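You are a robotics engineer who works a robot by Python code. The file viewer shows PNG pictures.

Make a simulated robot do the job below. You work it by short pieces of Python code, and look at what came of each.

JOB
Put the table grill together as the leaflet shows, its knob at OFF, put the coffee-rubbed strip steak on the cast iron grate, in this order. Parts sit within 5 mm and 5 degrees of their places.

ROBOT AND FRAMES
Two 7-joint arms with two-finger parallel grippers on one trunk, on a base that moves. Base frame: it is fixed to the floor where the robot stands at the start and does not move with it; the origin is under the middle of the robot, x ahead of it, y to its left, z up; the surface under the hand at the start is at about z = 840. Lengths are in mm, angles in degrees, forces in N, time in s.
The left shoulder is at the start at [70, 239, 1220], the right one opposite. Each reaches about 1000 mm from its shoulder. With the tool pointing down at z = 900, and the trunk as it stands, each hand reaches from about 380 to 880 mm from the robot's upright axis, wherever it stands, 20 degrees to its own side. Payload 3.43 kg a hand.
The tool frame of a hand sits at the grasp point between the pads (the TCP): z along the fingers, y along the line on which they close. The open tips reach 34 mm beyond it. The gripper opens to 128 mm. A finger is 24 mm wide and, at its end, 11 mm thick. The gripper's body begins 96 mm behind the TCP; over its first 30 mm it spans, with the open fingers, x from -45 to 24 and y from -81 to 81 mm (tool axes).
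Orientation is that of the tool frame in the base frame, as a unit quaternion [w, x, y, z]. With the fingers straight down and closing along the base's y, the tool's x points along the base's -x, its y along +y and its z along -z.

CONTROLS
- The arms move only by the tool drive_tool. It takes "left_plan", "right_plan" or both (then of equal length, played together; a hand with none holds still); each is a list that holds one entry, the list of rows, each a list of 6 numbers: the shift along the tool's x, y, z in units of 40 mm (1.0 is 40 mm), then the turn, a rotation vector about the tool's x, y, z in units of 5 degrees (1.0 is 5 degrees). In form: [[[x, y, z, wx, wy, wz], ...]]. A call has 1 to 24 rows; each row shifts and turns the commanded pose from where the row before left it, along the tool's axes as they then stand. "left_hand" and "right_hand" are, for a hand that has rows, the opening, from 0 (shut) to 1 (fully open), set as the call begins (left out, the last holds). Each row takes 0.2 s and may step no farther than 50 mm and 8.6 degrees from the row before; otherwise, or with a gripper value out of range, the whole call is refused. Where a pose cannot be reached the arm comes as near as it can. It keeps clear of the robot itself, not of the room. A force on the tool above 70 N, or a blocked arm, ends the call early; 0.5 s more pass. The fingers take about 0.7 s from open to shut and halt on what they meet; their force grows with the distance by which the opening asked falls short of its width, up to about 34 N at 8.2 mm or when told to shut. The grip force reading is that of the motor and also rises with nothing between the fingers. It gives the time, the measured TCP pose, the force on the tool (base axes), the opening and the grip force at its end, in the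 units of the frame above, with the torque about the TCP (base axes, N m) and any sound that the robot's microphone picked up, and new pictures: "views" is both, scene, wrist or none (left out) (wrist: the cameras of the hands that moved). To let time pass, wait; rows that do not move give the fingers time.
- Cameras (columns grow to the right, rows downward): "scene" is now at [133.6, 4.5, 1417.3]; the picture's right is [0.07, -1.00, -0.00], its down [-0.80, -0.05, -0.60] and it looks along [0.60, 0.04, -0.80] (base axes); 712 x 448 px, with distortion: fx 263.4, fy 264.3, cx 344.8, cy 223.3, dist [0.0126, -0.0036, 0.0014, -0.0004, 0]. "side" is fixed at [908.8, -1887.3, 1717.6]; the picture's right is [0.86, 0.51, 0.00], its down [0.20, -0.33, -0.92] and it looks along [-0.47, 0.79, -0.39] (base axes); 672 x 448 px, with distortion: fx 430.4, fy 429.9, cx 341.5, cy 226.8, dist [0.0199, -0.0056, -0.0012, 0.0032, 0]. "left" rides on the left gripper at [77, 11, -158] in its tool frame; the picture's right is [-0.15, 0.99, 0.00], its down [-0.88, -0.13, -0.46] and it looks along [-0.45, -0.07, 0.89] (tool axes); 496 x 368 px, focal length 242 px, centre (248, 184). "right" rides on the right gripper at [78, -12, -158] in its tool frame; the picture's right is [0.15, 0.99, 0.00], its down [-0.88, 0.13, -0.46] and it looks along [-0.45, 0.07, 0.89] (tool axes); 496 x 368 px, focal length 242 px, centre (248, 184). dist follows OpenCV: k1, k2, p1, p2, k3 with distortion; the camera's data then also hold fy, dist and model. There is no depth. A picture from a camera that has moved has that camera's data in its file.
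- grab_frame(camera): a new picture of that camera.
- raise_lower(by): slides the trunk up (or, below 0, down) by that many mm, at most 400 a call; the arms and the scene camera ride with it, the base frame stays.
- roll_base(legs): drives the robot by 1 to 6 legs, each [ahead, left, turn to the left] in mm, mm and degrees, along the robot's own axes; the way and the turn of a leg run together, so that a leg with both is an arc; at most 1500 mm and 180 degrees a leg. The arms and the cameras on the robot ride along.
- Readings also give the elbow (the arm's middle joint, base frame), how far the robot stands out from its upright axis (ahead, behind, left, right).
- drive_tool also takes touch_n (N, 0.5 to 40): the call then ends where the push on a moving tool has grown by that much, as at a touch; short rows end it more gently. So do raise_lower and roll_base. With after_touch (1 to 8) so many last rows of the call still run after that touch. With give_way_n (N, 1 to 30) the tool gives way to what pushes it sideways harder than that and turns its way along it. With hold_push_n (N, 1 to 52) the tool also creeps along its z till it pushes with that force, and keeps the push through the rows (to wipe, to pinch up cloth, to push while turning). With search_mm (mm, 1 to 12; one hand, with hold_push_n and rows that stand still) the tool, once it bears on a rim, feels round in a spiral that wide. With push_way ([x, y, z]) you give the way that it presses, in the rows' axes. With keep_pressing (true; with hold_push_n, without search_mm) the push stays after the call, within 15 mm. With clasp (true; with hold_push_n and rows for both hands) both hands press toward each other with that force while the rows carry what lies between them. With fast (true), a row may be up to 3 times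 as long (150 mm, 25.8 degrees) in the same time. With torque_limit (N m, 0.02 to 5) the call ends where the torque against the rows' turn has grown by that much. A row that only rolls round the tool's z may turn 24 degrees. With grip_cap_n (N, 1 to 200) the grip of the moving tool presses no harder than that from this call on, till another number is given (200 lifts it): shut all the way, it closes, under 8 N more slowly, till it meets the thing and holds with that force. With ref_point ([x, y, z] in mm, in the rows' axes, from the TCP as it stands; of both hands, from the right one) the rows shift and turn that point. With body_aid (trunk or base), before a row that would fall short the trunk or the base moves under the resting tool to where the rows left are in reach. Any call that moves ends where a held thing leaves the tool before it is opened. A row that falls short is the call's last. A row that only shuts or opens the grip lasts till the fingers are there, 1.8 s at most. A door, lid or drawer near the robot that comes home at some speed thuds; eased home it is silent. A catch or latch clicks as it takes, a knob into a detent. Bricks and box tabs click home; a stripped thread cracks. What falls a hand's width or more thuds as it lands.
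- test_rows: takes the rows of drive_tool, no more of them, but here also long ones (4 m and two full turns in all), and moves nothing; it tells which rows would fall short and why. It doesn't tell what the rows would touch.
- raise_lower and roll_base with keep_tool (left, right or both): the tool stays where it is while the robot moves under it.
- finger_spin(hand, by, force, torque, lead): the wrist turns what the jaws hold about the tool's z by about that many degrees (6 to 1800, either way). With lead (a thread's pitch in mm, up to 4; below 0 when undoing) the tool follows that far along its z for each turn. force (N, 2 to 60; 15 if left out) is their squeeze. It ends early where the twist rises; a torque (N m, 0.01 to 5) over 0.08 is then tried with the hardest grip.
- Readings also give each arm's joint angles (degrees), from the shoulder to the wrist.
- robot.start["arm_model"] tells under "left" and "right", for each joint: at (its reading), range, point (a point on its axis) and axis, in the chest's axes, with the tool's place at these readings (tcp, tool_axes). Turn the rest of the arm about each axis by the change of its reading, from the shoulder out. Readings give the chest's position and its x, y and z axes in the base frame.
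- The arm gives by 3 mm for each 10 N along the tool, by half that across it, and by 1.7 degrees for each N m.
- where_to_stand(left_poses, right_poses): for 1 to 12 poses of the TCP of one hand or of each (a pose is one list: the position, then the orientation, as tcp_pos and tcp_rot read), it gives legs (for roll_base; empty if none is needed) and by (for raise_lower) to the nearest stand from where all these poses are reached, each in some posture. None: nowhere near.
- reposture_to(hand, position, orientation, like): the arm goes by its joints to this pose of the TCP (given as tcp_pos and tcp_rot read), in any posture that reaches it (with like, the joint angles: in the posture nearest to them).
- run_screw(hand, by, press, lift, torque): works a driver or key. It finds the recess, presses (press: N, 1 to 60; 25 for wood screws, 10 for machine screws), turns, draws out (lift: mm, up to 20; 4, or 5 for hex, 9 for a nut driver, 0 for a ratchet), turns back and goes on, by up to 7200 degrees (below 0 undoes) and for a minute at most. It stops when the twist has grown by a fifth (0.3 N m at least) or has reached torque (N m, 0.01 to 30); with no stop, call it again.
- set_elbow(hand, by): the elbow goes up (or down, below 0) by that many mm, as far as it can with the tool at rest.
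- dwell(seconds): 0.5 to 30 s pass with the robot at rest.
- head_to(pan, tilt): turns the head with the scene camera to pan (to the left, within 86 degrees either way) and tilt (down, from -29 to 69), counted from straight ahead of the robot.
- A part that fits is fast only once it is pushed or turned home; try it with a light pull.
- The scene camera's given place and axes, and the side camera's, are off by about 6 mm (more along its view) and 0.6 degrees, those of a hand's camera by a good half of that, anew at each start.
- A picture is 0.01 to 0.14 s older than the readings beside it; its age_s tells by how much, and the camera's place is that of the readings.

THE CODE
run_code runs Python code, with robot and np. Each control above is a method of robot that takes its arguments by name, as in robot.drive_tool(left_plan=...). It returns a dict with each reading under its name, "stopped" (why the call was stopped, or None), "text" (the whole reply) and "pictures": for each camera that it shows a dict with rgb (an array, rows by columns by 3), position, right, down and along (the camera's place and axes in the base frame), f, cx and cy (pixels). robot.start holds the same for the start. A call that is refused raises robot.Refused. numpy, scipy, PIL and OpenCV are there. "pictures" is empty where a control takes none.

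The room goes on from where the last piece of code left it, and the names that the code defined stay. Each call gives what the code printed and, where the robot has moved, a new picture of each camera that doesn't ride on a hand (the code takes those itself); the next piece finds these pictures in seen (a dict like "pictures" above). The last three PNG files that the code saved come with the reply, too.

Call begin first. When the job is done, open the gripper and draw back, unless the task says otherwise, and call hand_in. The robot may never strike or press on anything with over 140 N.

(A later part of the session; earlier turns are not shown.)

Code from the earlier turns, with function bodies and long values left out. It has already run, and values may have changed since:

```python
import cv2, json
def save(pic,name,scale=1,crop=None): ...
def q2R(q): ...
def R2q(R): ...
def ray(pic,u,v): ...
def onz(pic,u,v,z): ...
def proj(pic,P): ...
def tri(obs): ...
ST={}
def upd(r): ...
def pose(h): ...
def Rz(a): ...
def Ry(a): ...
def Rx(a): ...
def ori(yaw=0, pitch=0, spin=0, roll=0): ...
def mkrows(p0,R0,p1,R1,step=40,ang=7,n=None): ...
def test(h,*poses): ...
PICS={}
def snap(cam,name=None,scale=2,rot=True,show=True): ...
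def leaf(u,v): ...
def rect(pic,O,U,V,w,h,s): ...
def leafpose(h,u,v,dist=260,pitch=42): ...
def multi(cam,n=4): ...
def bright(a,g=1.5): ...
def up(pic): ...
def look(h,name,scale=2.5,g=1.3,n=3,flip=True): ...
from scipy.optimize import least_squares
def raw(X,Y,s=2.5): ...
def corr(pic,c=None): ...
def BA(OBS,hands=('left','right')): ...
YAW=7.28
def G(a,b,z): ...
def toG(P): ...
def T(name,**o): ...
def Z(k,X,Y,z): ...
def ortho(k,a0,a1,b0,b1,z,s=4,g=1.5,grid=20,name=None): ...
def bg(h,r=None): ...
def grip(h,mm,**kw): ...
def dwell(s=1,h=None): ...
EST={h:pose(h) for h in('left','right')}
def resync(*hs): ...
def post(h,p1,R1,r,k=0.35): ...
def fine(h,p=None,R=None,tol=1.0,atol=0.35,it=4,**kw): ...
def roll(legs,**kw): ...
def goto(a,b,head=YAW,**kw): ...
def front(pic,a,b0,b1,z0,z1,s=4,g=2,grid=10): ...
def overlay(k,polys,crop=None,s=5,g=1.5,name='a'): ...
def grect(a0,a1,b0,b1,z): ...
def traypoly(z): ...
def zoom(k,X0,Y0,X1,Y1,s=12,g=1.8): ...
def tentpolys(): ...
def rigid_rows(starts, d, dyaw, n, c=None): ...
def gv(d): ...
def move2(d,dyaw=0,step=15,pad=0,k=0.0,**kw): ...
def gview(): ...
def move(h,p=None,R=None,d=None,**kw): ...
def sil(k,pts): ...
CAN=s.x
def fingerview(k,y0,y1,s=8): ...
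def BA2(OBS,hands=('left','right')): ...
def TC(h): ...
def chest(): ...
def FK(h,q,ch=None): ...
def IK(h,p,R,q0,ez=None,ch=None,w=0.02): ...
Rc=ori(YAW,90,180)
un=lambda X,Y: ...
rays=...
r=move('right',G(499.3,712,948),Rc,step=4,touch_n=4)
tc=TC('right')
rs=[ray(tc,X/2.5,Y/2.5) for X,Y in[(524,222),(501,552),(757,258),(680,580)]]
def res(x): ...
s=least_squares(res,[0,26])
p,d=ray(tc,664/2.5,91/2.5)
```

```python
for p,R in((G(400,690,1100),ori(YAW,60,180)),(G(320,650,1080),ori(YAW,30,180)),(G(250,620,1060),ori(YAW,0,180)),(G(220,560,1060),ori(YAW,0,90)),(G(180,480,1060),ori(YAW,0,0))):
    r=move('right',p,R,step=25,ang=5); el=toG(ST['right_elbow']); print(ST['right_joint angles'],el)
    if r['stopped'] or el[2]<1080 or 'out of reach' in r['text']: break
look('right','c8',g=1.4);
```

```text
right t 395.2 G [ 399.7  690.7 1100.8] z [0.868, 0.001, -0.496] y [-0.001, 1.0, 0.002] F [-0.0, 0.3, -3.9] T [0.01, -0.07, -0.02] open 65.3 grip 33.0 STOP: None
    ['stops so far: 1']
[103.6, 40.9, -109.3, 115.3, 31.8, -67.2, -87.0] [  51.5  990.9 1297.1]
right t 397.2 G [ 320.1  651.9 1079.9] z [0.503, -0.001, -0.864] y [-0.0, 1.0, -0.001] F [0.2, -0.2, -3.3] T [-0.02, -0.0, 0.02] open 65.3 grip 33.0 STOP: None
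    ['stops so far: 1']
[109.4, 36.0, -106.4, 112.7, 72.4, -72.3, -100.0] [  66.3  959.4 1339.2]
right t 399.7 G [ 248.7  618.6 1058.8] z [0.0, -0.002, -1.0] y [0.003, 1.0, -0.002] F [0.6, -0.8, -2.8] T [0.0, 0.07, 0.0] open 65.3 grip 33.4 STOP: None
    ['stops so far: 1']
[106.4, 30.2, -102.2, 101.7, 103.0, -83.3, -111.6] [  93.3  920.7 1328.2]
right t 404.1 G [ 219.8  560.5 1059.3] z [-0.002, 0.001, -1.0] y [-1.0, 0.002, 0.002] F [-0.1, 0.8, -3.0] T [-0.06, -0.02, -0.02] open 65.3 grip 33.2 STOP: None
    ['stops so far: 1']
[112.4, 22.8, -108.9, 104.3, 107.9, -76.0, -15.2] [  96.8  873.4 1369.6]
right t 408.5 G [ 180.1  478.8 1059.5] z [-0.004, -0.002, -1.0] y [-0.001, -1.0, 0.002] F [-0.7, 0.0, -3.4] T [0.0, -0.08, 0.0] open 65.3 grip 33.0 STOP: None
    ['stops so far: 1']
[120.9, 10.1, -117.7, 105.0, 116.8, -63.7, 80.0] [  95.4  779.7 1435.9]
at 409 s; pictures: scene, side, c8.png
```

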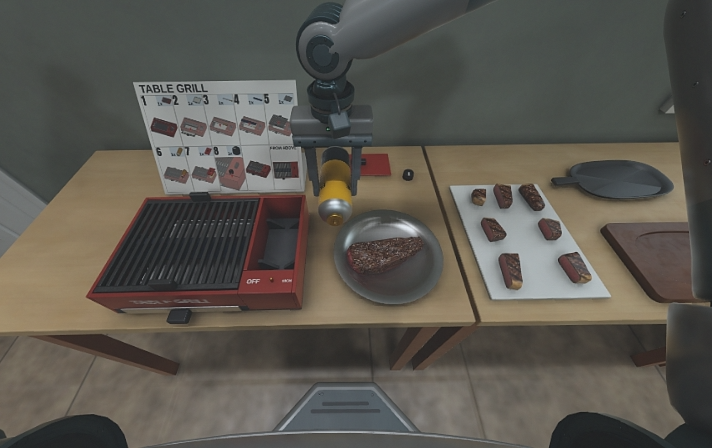

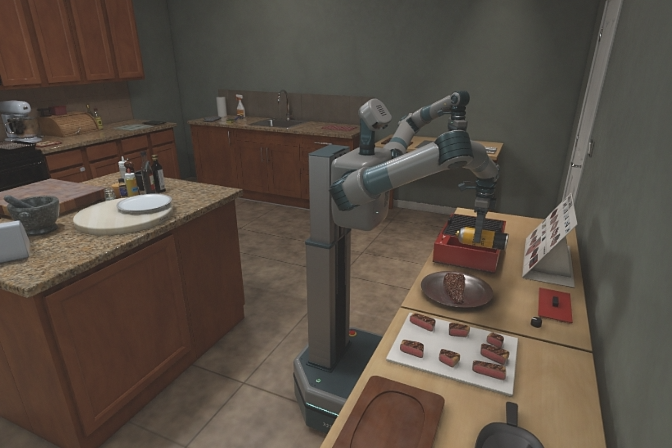

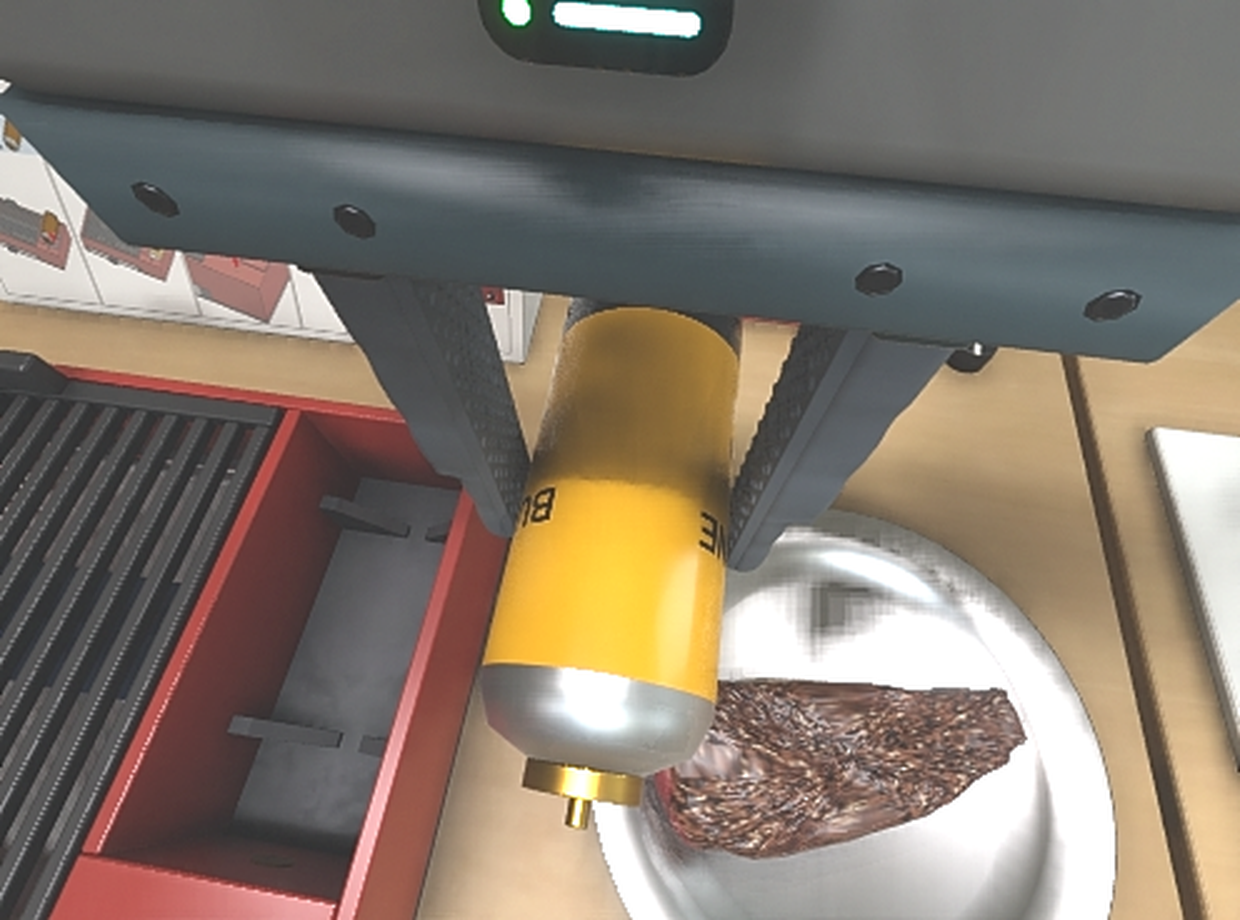

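```python
def tortho(k,x0,x1,y0,y1,zt,s=5,g=1.5,grid=10):
    # picture: up = -x_tool, right = -y_tool
    c=dict(TC(PICS[k]['h'])); c['rgb']=PICS[k]['rgb']; c['cx']-=.5;c['cy']-=.5
    im=bright(rect(c,np.array([x0,y1,zt],float),np.array([0,-1.,0]),np.array([1.,0,0]),y1-y0,x1-x0,s),g).copy();ov=im.copy()
    for x in range(int(np.ceil(x0/grid))*grid,int(x1)+1,grid):
        v=int(round((x-x0)*s)); cv2.line(ov,(0,v),(im.shape[1],v),(0,255,255),1)
        for q in(im,ov): cv2.putText(q,str(x),(2,v-2),0,.45,(255,255,0),1)
    for y in range(int(np.ceil(y0/grid))*grid,int(y1)+1,grid):
        u=int(round((y1-y)*s)); cv2.line(ov,(u,0),(u,im.shape[0]),(0,255,255),1)
        for q in(im,ov): cv2.putText(q,str(y),(u+2,12),0,.4,(255,255,0),1)
    return cv2.addWeighted(im,.7,ov,.3,0)
R0_=ori(YAW,0,0)
move('right',G(140,344,1045),R0_,step=20)
move('right',G(140,344,1008),R0_,step=8,pad=1)
print(ST['right_joint angles'],toG(ST['right_elbow']))
look('right','c9',g=1.4)
save(tortho('c9',-125,110,-75,75,pose('right')[0][2]-936.5,s=5),'a.png')
```

```text
right t 410.6 G [ 140.8  346.  1043.8] z [-0.002, -0.0, -1.0] y [-0.001, -1.0, 0.0] F [-0.2, -0.4, -3.2] T [-0.02, -0.04, -0.01] open 65.3 grip 32.8 STOP: None
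    ['stops so far: 1']
right t 412.1 G [ 139.8  344.6 1008.1] z [-0.002, -0.002, -1.0] y [-0.001, -1.0, 0.002] F [0.3, -0.6, -3.2] T [0.02, -0.04, -0.01] open 65.3 grip 32.6 STOP: None
    ['stops so far: 1']
[117.0, -7.5, -115.8, 96.5, 117.1, -60.5, 89.5] [ 102.5  650.1 1398.3]
at 412 s; pictures: scene, side, c9.png, a.png
```

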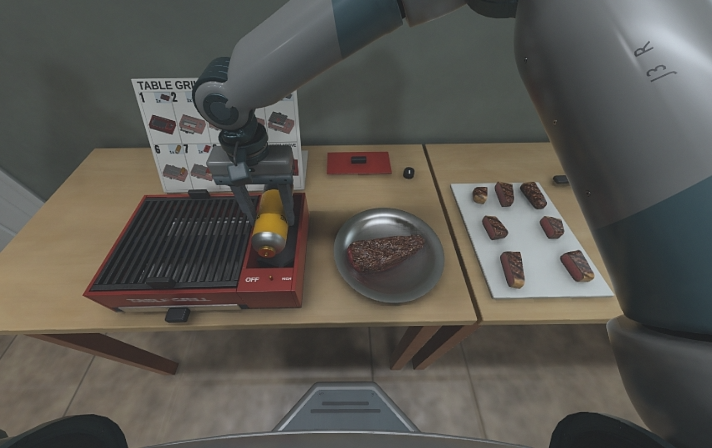

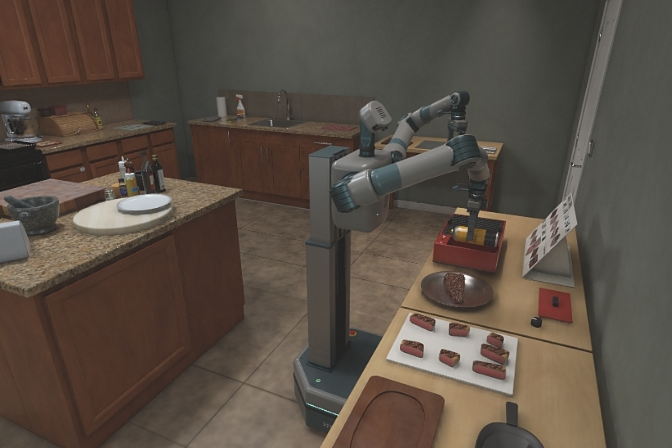

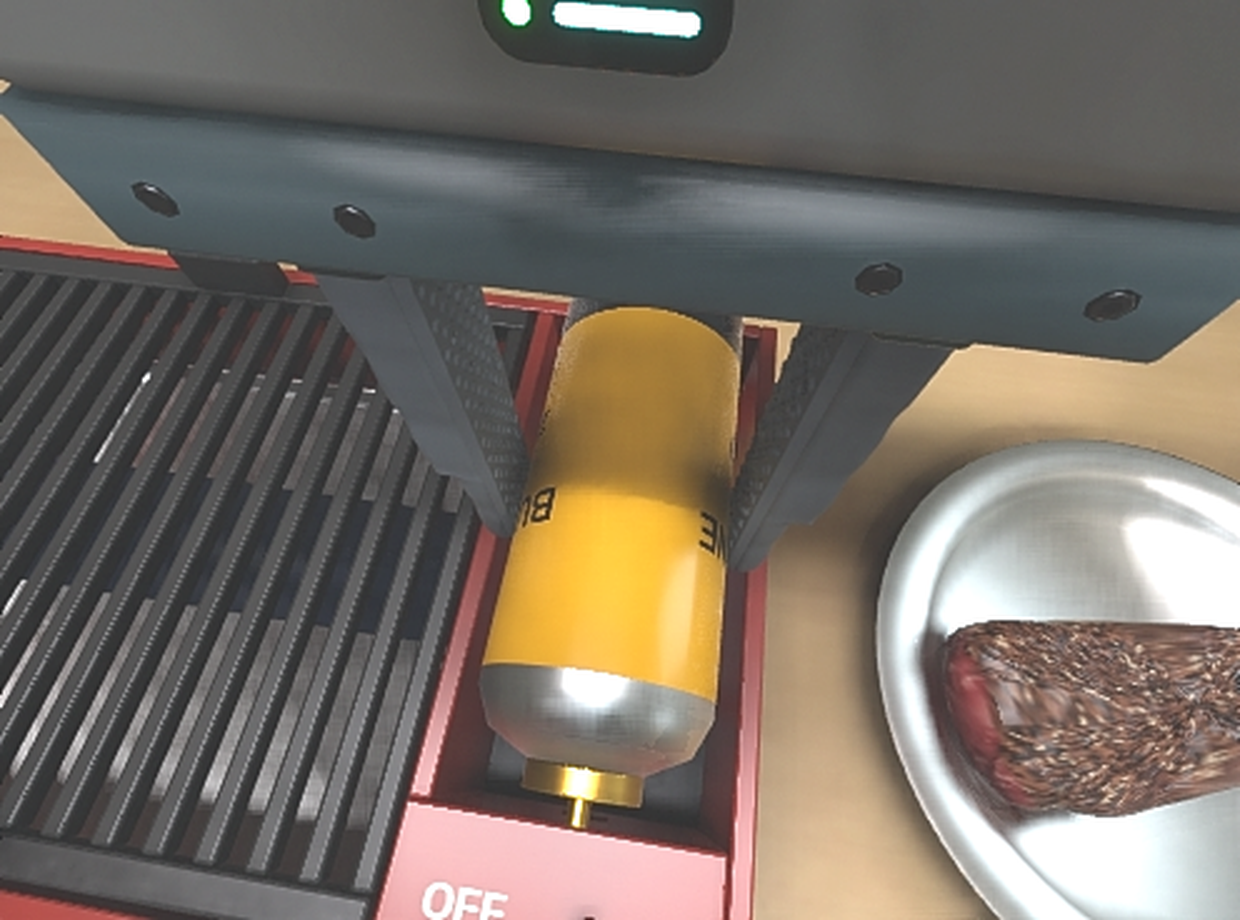

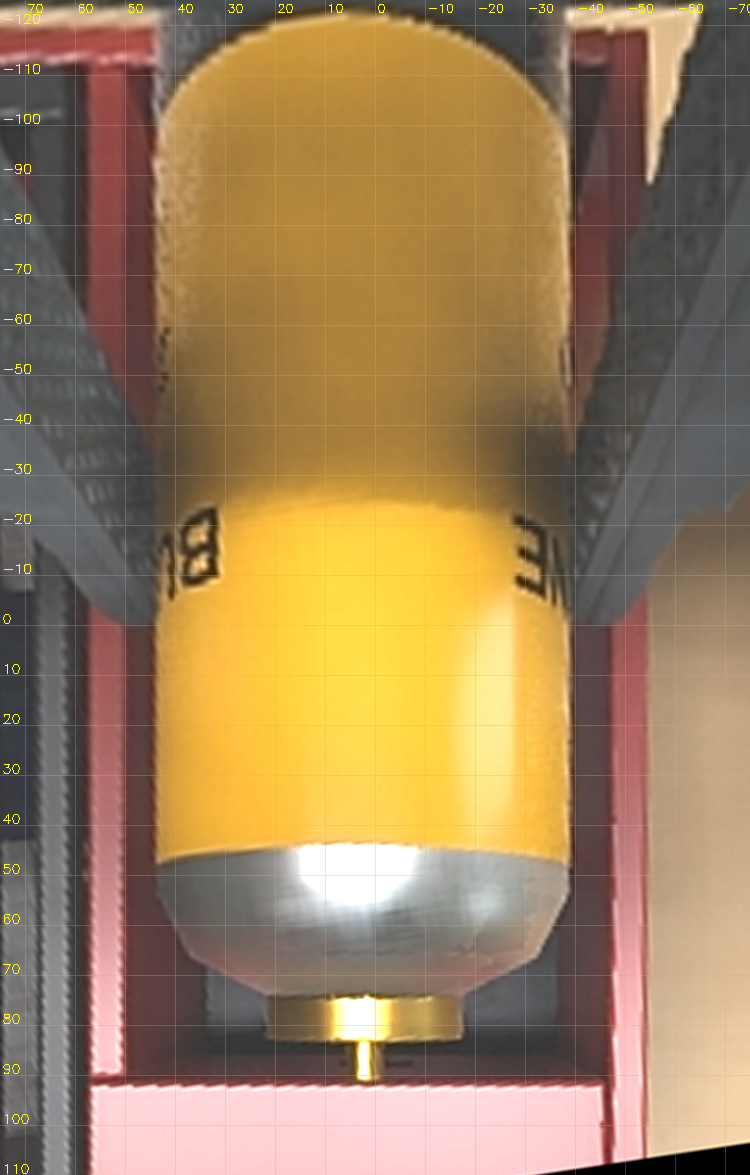

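```python
p=toG(EST['right'][0]); a0,b0=p[0],p[1]-1.5
r=move('right',G(a0,b0,1000),R0_,step=4,k=0)
r=move('right',G(a0,b0,950),R0_,step=3,touch_n=3,k=0)
look('right','c10',g=1.4)
save(tortho('c10',-125,110,-75,75,pose('right')[0][2]-936.5,s=5),'a.png')
```

```text
right t 413.1 G [139.2 344.2 999. ] z [0.002, 0.0, -1.0] y [-0.001, -1.0, -0.0] F [0.2, 0.1, -2.3] T [0.01, -0.05, -0.02] open 65.3 grip 33.1 STOP: None
    ['stops so far: 1']
right t 417.0 G [140.1 343.7 950. ] z [0.002, 0.0, -1.0] y [-0.001, -1.0, -0.0] F [-0.5, 0.4, -3.4] T [0.0, -0.04, -0.02] open 65.3 grip 32.6 STOP: None
    ['stops so far: 1']
at 417 s; pictures: scene, side, c10.png, a.png
```

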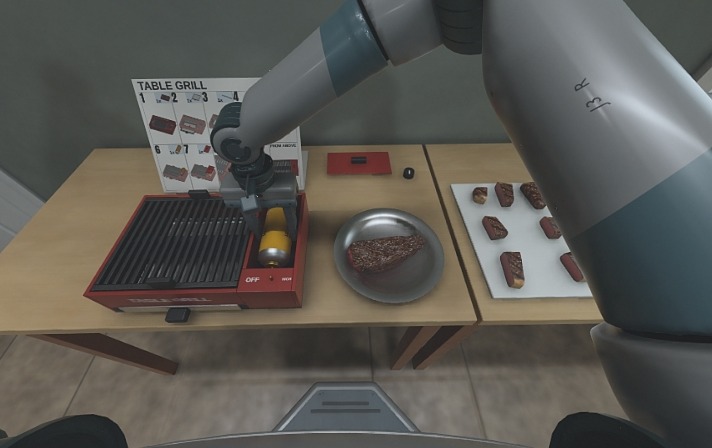

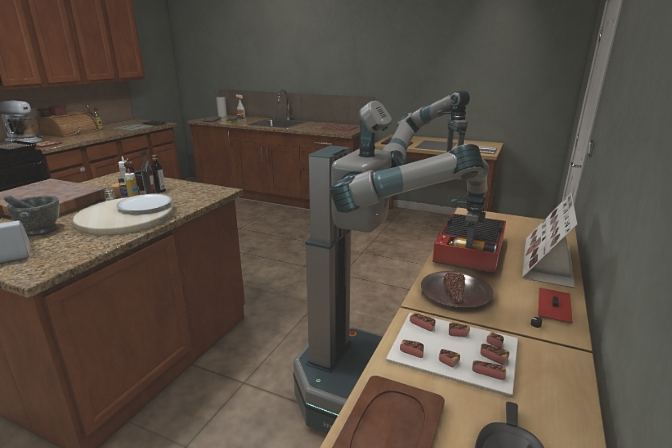

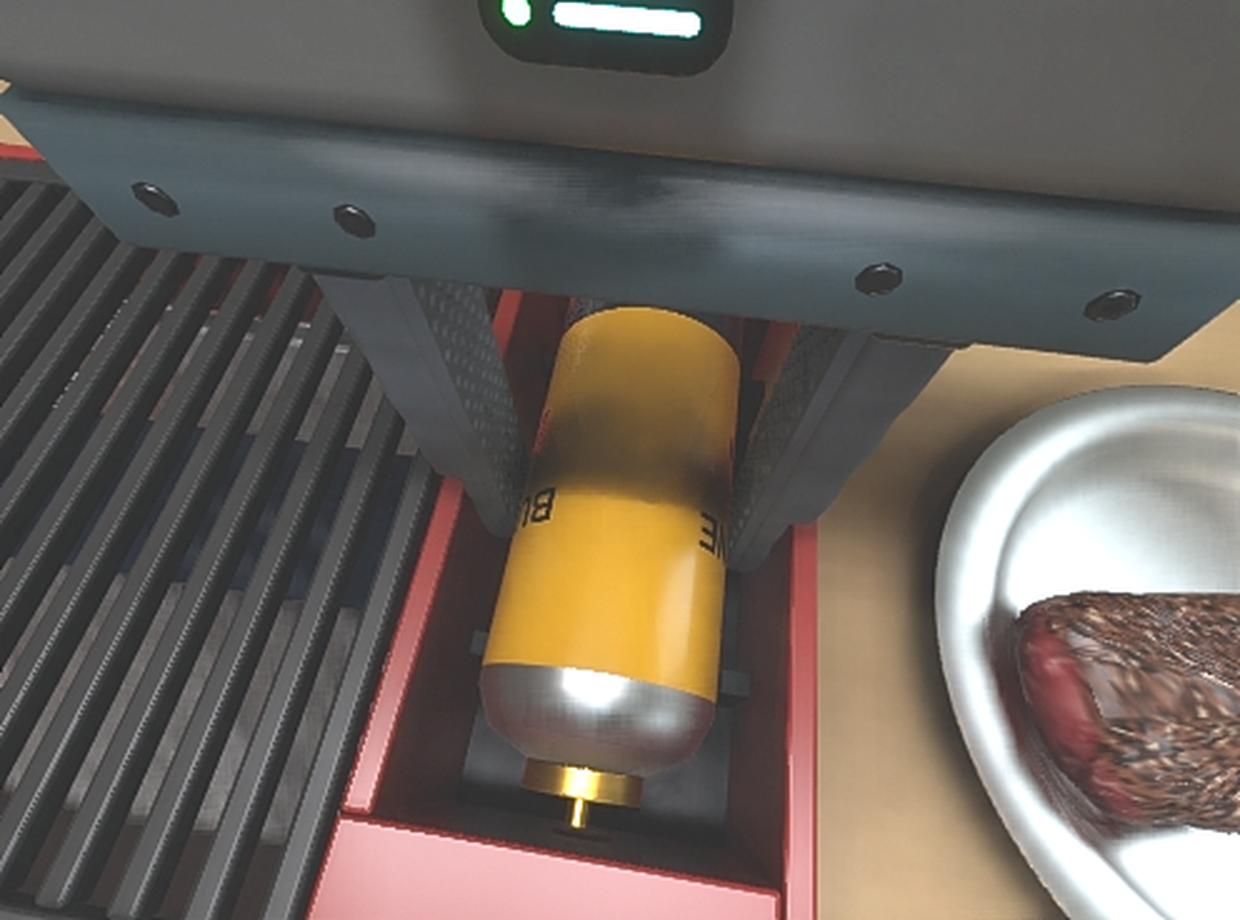

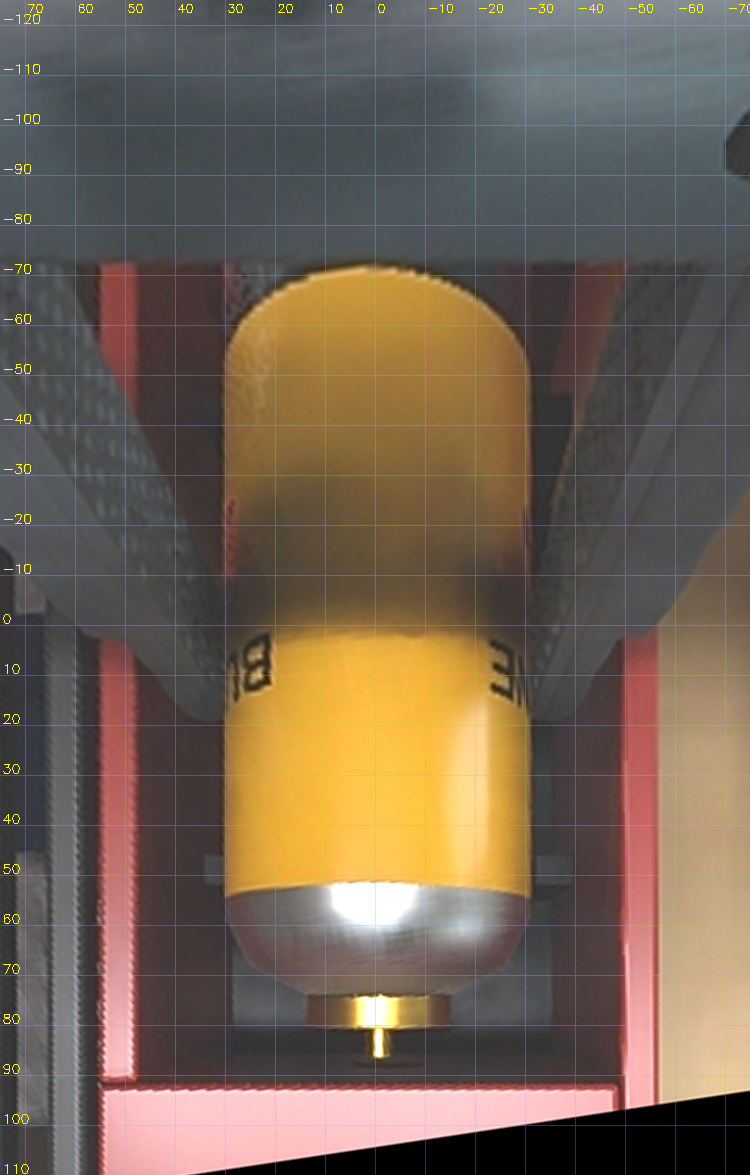

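```python
r=move('right',G(a0-0.5,b0+0.7,915),R0_,step=1.5,touch_n=3.5,k=0)
dwell(.6,'right')
look('right','c10',g=1.4)
save(tortho('c10',-70,110,-75,75,pose('right')[0][2]-936.5,s=5),'a.png')
```

```text
right t 420.7 G [139.9 342.  931.2] z [0.002, 0.0, -1.0] y [-0.001, -1.0, -0.0] F [0.3, -0.4, -2.8] T [-0.03, -0.06, -0.02] open 65.3 grip 33.0 STOP: stopped in row 16 (right hand): the force on the tool changed by as much as was asked; the commanded pose now lies on the row's line, as far along as the tool got
    ['stops so far: 1', "stopped in row 16 (right hand): the force on the tool changed by as much as was asked; the commanded pose now lies on the row's line, as far along as the tool got"]
right t 421.3 G [139.9 342.1 931.2] z [0.002, 0.0, -1.0] y [-0.001, -1.0, -0.0] F [-0.5, -0.4, -3.7] T [-0.01, -0.06, -0.01] open 65.3 grip 33.2 STOP: None
    ['stops so far: 1']
at 421 s; pictures: scene, side, c10.png, a.png
```

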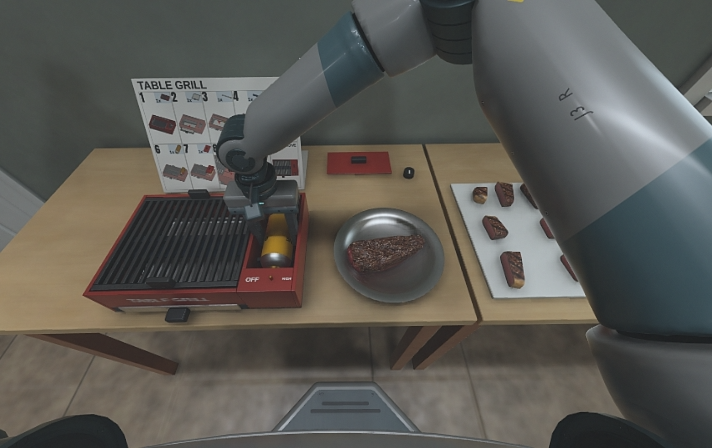

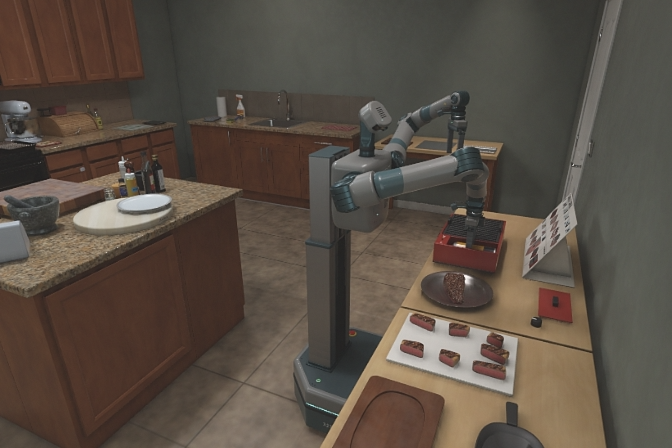

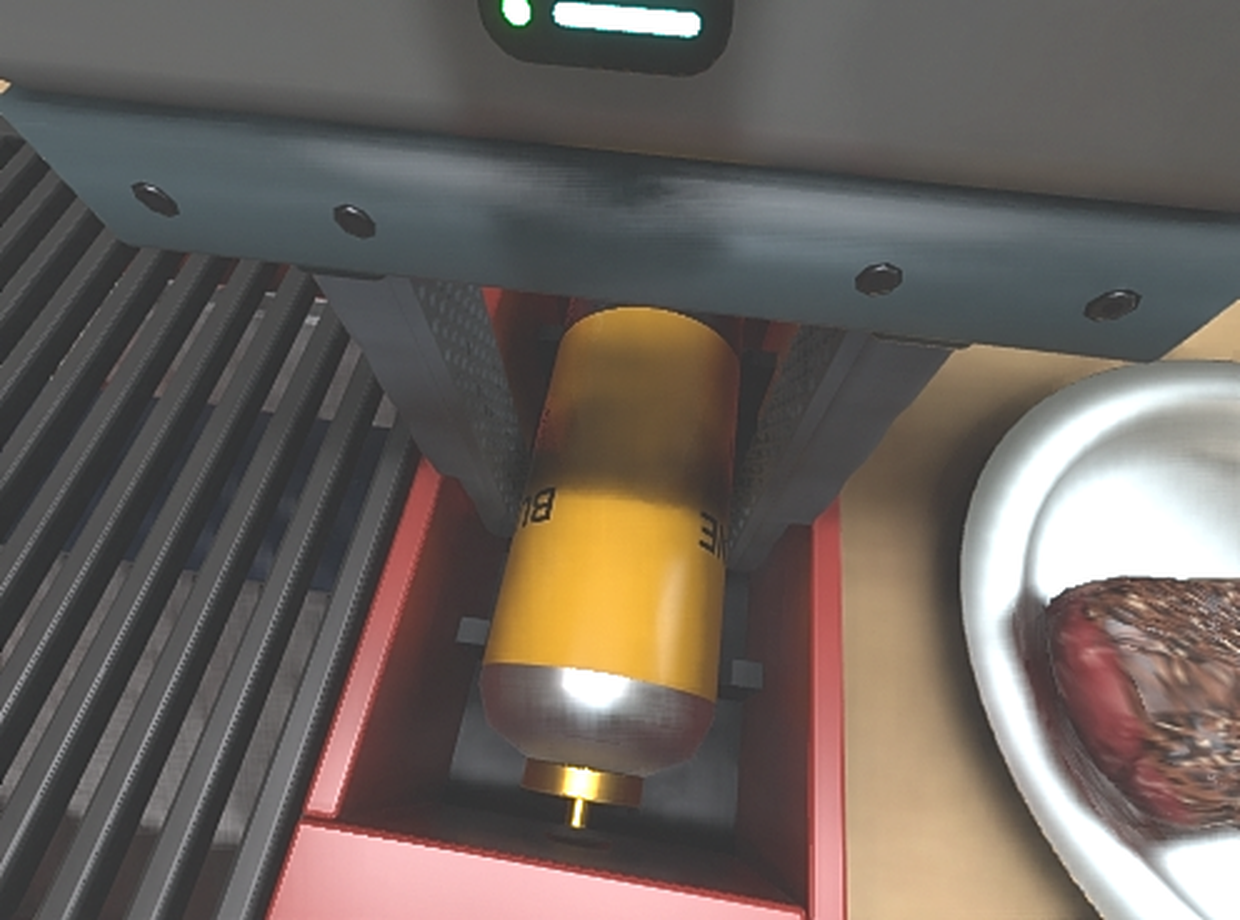

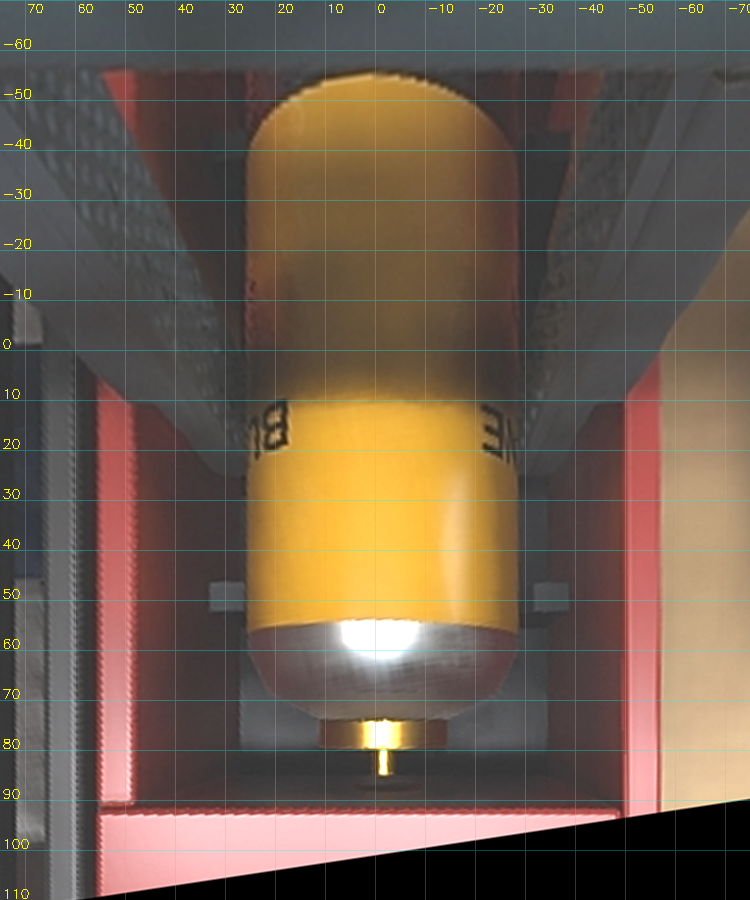

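```python
move('right',d=[0,1.0,0.5],k=0,pad=1)
r=move('right',d=[0,0,-12],step=1,touch_n=4,k=0)
dwell(.8,'right')
look('right','c10',g=1.4)
save(tortho('c10',-70,110,-75,75,pose('right')[0][2]-936.5,s=5),'a.png')
```

```text
right t 421.7 G [138.4 343.3 929.1] z [0.002, 0.0, -1.0] y [-0.001, -1.0, -0.0] F [0.4, 0.6, -3.2] T [0.01, -0.08, 0.03] open 65.1 grip 32.7 STOP: None
    ['stops so far: 1']
right t 423.0 G [138.5 343.5 929.1] z [0.002, 0.0, -1.0] y [-0.001, -1.0, -0.0] F [0.4, -1.0, -2.9] T [0.06, -0.06, 0.0] open 65.1 grip 32.9 STOP: stopped in row 4 (right hand): the force on the tool changed by as much as was asked; the commanded pose now lies on the row's line, as far along as the tool got
    ['stops so far: 1', "stopped in row 4 (right hand): the force on the tool changed by as much as was asked; the commanded pose now lies on the row's line, as far along as the tool got"]
right t 423.8 G [138.4 343.5 929.1] z [0.002, 0.0, -1.0] y [-0.001, -1.0, -0.0] F [-0.3, 1.3, -3.4] T [0.02, -0.08, -0.03] open 65.1 grip 33.5 STOP: None
    ['stops so far: 1']
at 424 s; pictures: scene, side, c10.png, a.png
```

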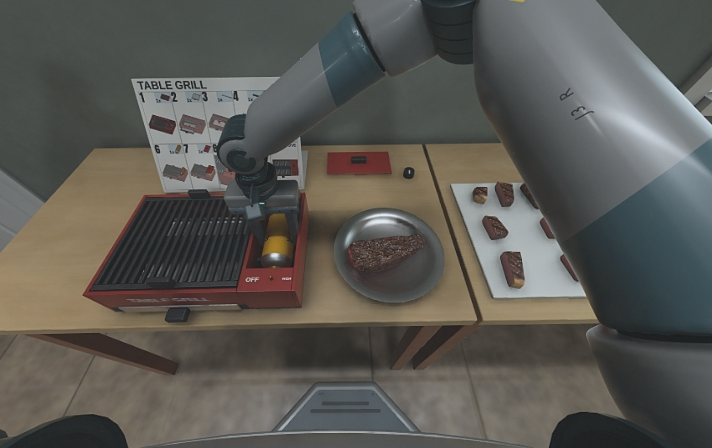

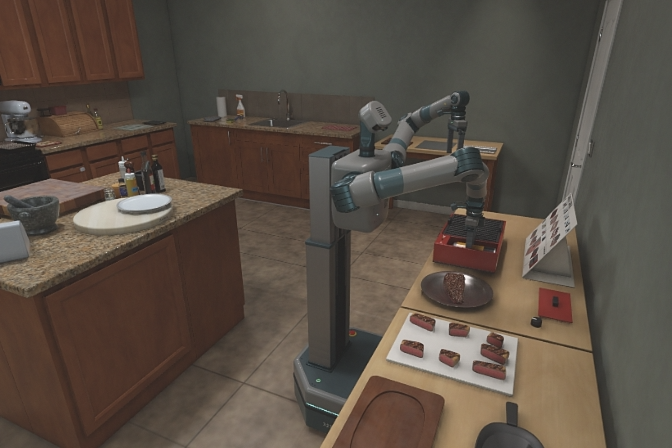

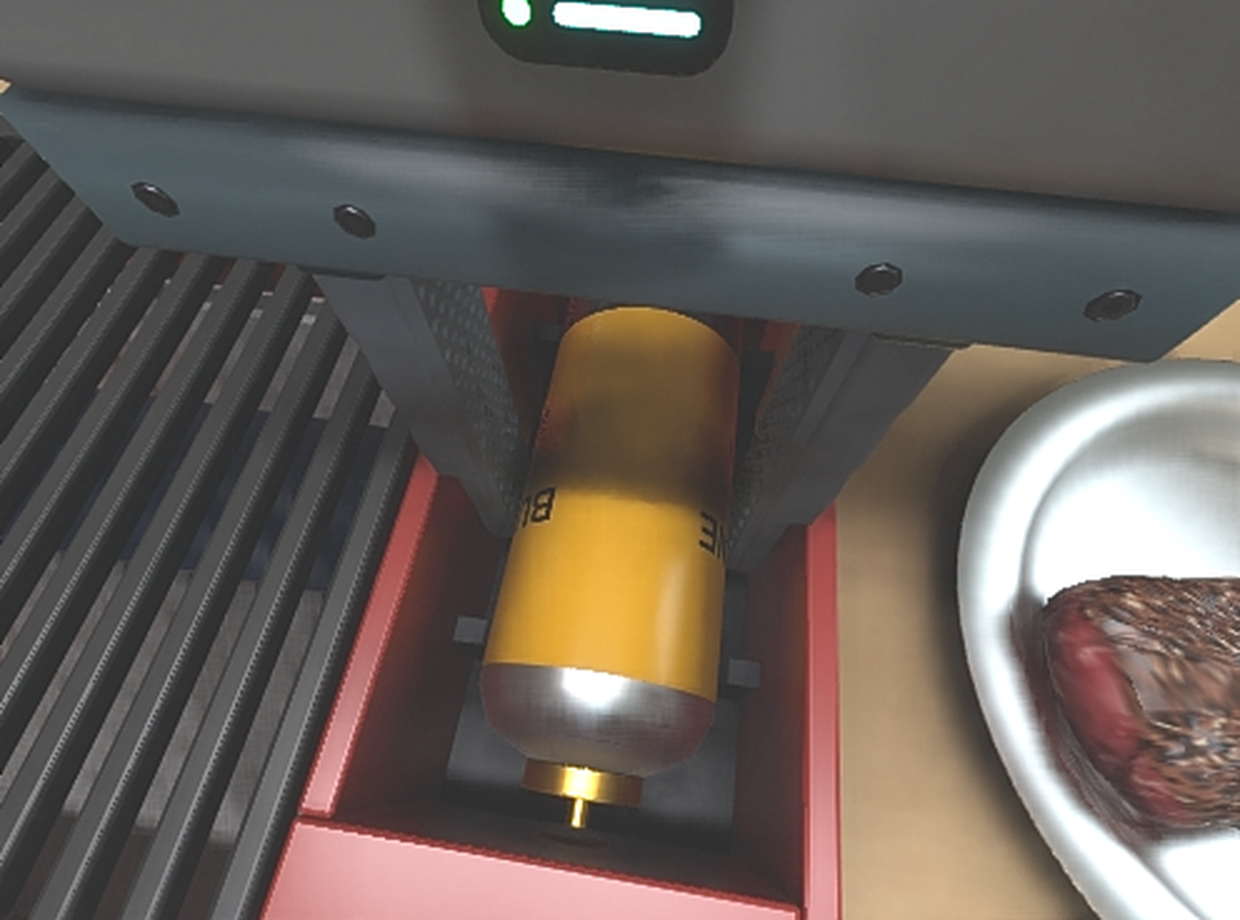

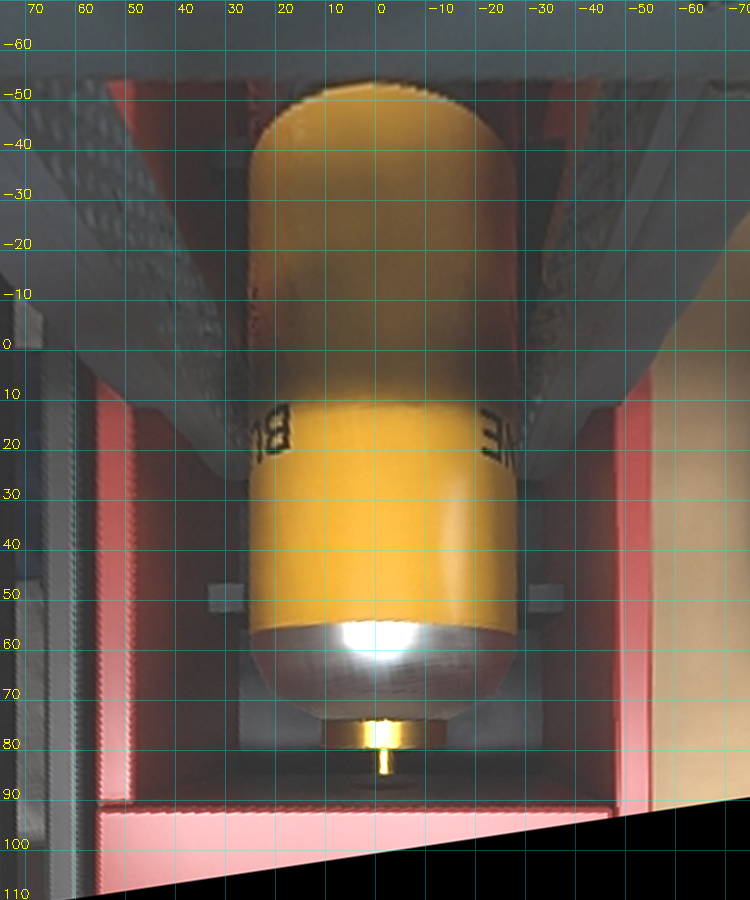

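```python
move('right',d=[0,0,1.2],k=0,pad=1)
grip('right',70)
dwell(.8,'right')
look('right','c11',g=1.4)
r=move('right',d=[0,0,50],step=4,touch_n=5,k=0)
move('right',G(150,344,1030),R0_,hand=1,step=15)
look('right','c12',g=1.4)
ortho('c12',20,275,275,415,897,4,g=1.6,grid=10,name='a');
```

```text
right t 424.4 G [139.1 343.7 930.7] z [0.004, 0.0, -1.0] y [-0.001, -1.0, -0.0] F [-0.2, 0.4, -3.8] T [-0.02, -0.04, 0.01] open 65.1 grip 33.4 STOP: None
    ['stops so far: 1']
right t 425.4 G [140.4 344.2 932.2] z [0.002, 0.002, -1.0] y [-0.001, -1.0, -0.002] F [-0.5, 0.6, 0.4] T [0.01, -0.03, 0.03] open 70.0 grip 0.0 STOP: None
    ['stops so far: 1']
right t 426.2 G [140.2 344.1 932. ] z [0.002, 0.002, -1.0] y [-0.001, -1.0, -0.002] F [-0.5, -0.5, -0.7] T [0.01, 0.0, 0.02] open 70.0 grip 0.0 STOP: None
    ['stops so far: 1']
right t 429.3 G [140.4 343.8 980.7] z [0.002, 0.002, -1.0] y [-0.001, -1.0, -0.002] F [-0.0, -1.3, -0.2] T [-0.02, -0.0, 0.0] open 70.0 grip 0.0 STOP: None
    ['stops so far: 1']
right t 430.9 G [ 151.5  343.4 1030.4] z [-0.0, 0.004, -1.0] y [-0.001, -1.0, -0.004] F [0.4, -0.2, -0.5] T [-0.02, -0.01, -0.02] open 127.9 grip 0.0 STOP: None
    ['stops so far: 1']
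at 431 s; pictures: scene, side, c11.png, c12.png, a.png
```

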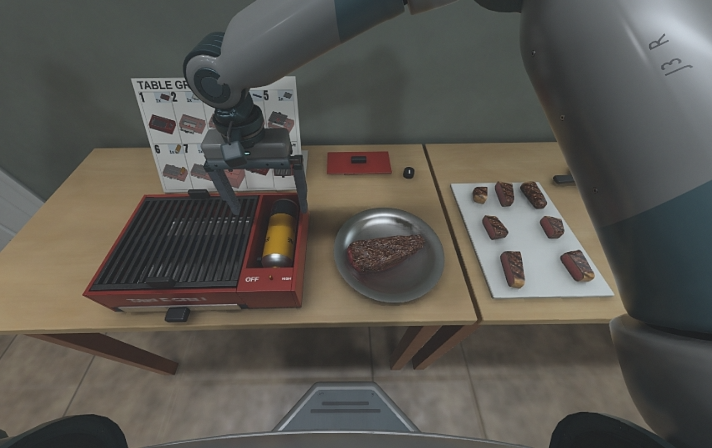

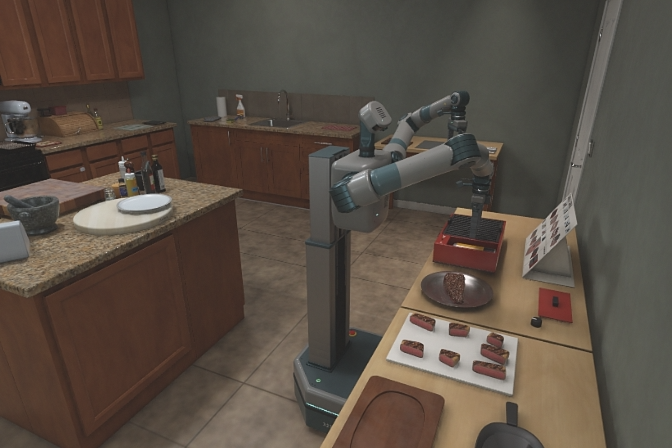

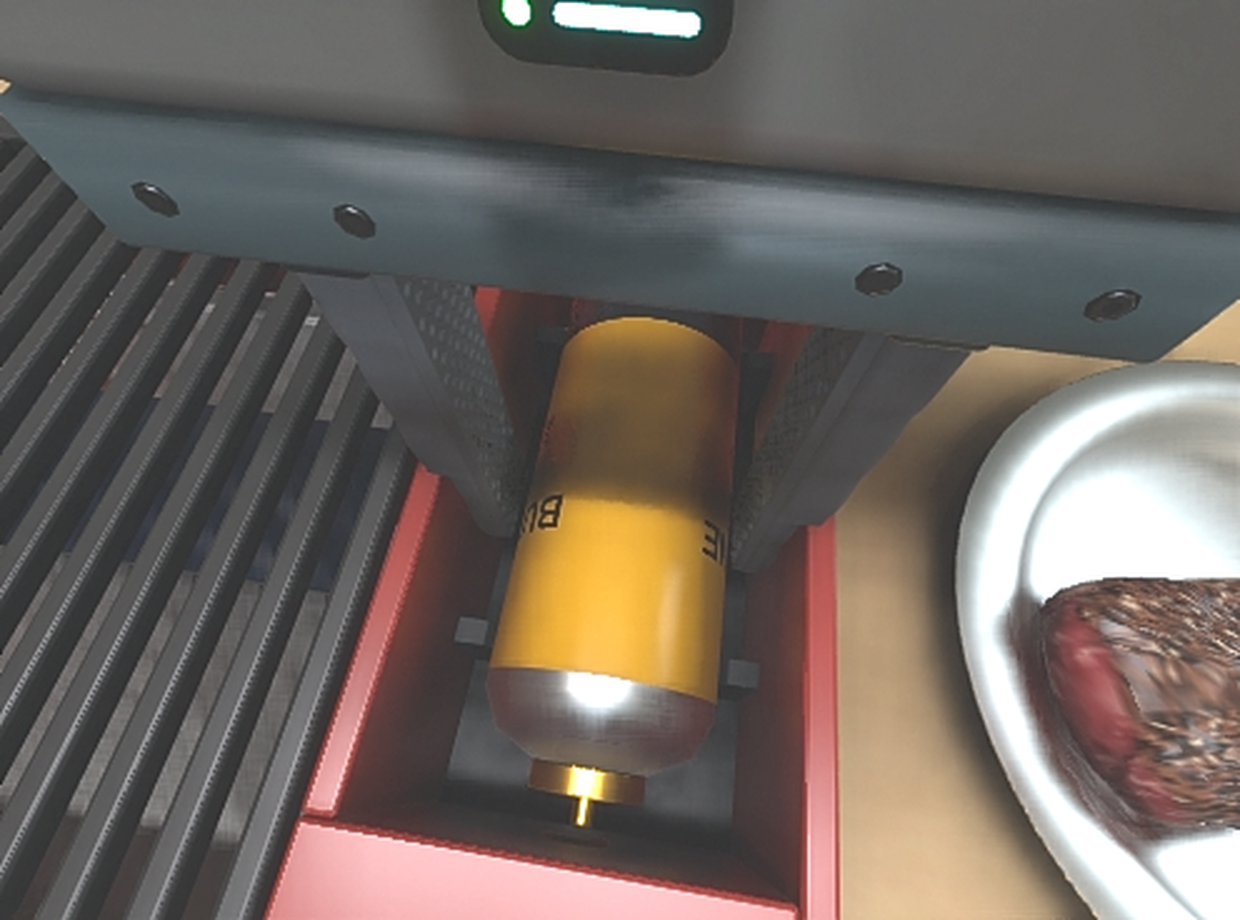

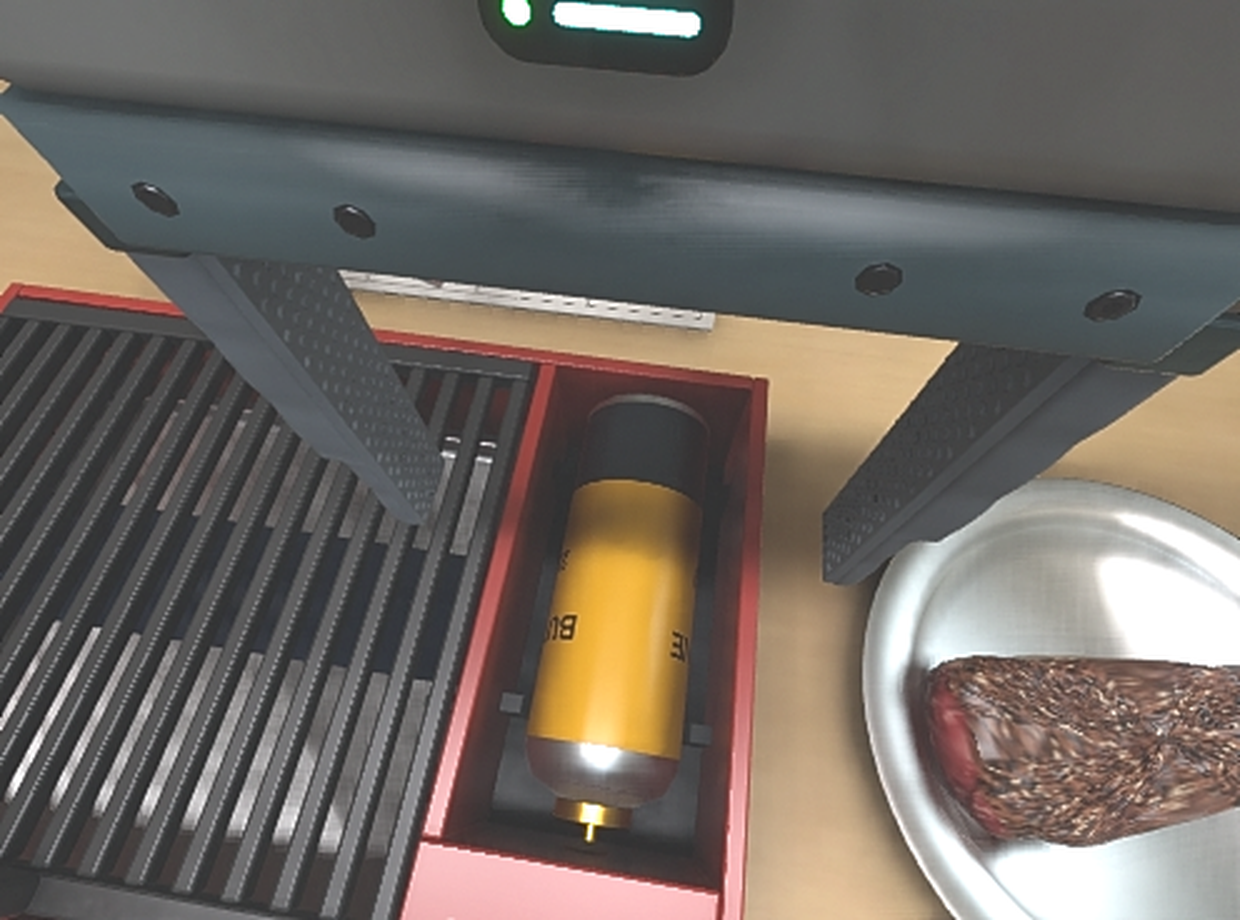

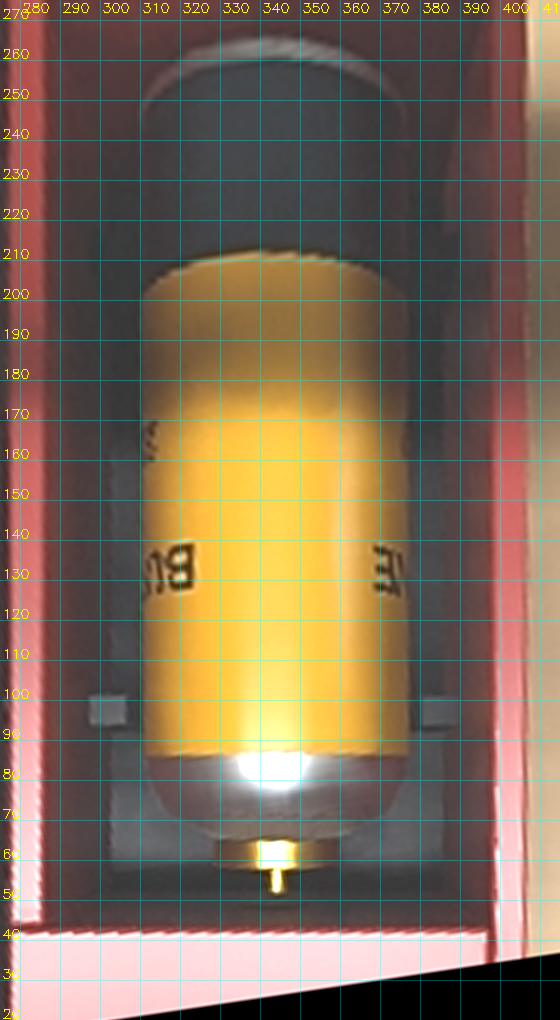

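```python
Rl=ori(YAW,0,90)
test('right',(G(300,540,1040),Rl),(G(470,548,980),Rl),(G(481,548,885),Rl))
move('right',G(300,540,1040),Rl)
move('right',G(470,560,985),Rl,step=25)
print(ST['right_joint angles'],toG(ST['right_elbow']))
look('right','l1',g=1.4)
T('lid BL',l1=(0,0),u1=(221,890)) if False else None
ortho('l1',410,560,430,680,848,5,g=1.5,grid=10,name='a');
```

```text
right hand would fall short: row 7 (row 7: the arm is stretched; short by 72.0 mm and 0.0 degrees; no clear posture reaches the last pose from here; it does with the base 100.0 mm ahead and 0.0 to the left; it does with the tool turned by [4.0, -30.0, 0.0] degrees about the base axes; with body_aid the robot looks for a place from which the rows are in reach)
right t 434.0 G [ 299.6  539.9 1040.3] z [-0.005, -0.003, -1.0] y [-1.0, -0.003, 0.005] F [0.4, 0.7, -0.2] T [0.02, 0.02, -0.02] open 127.9 grip 0.0 STOP: None
    ['stops so far: 1']
right t 436.4 G [472.4 559.3 985.5] z [-0.003, -0.003, -1.0] y [-1.0, -0.003, 0.003] F [0.3, 0.0, 0.4] T [0.04, -0.0, 0.0] open 127.9 grip 0.0 STOP: None
    ['stops so far: 1']
[92.8, -5.5, -106.3, 18.8, 106.8, -87.3, -67.3] [ 145.7  660.4 1229.8]
at 436 s; pictures: scene, side, l1.png, a.png
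```

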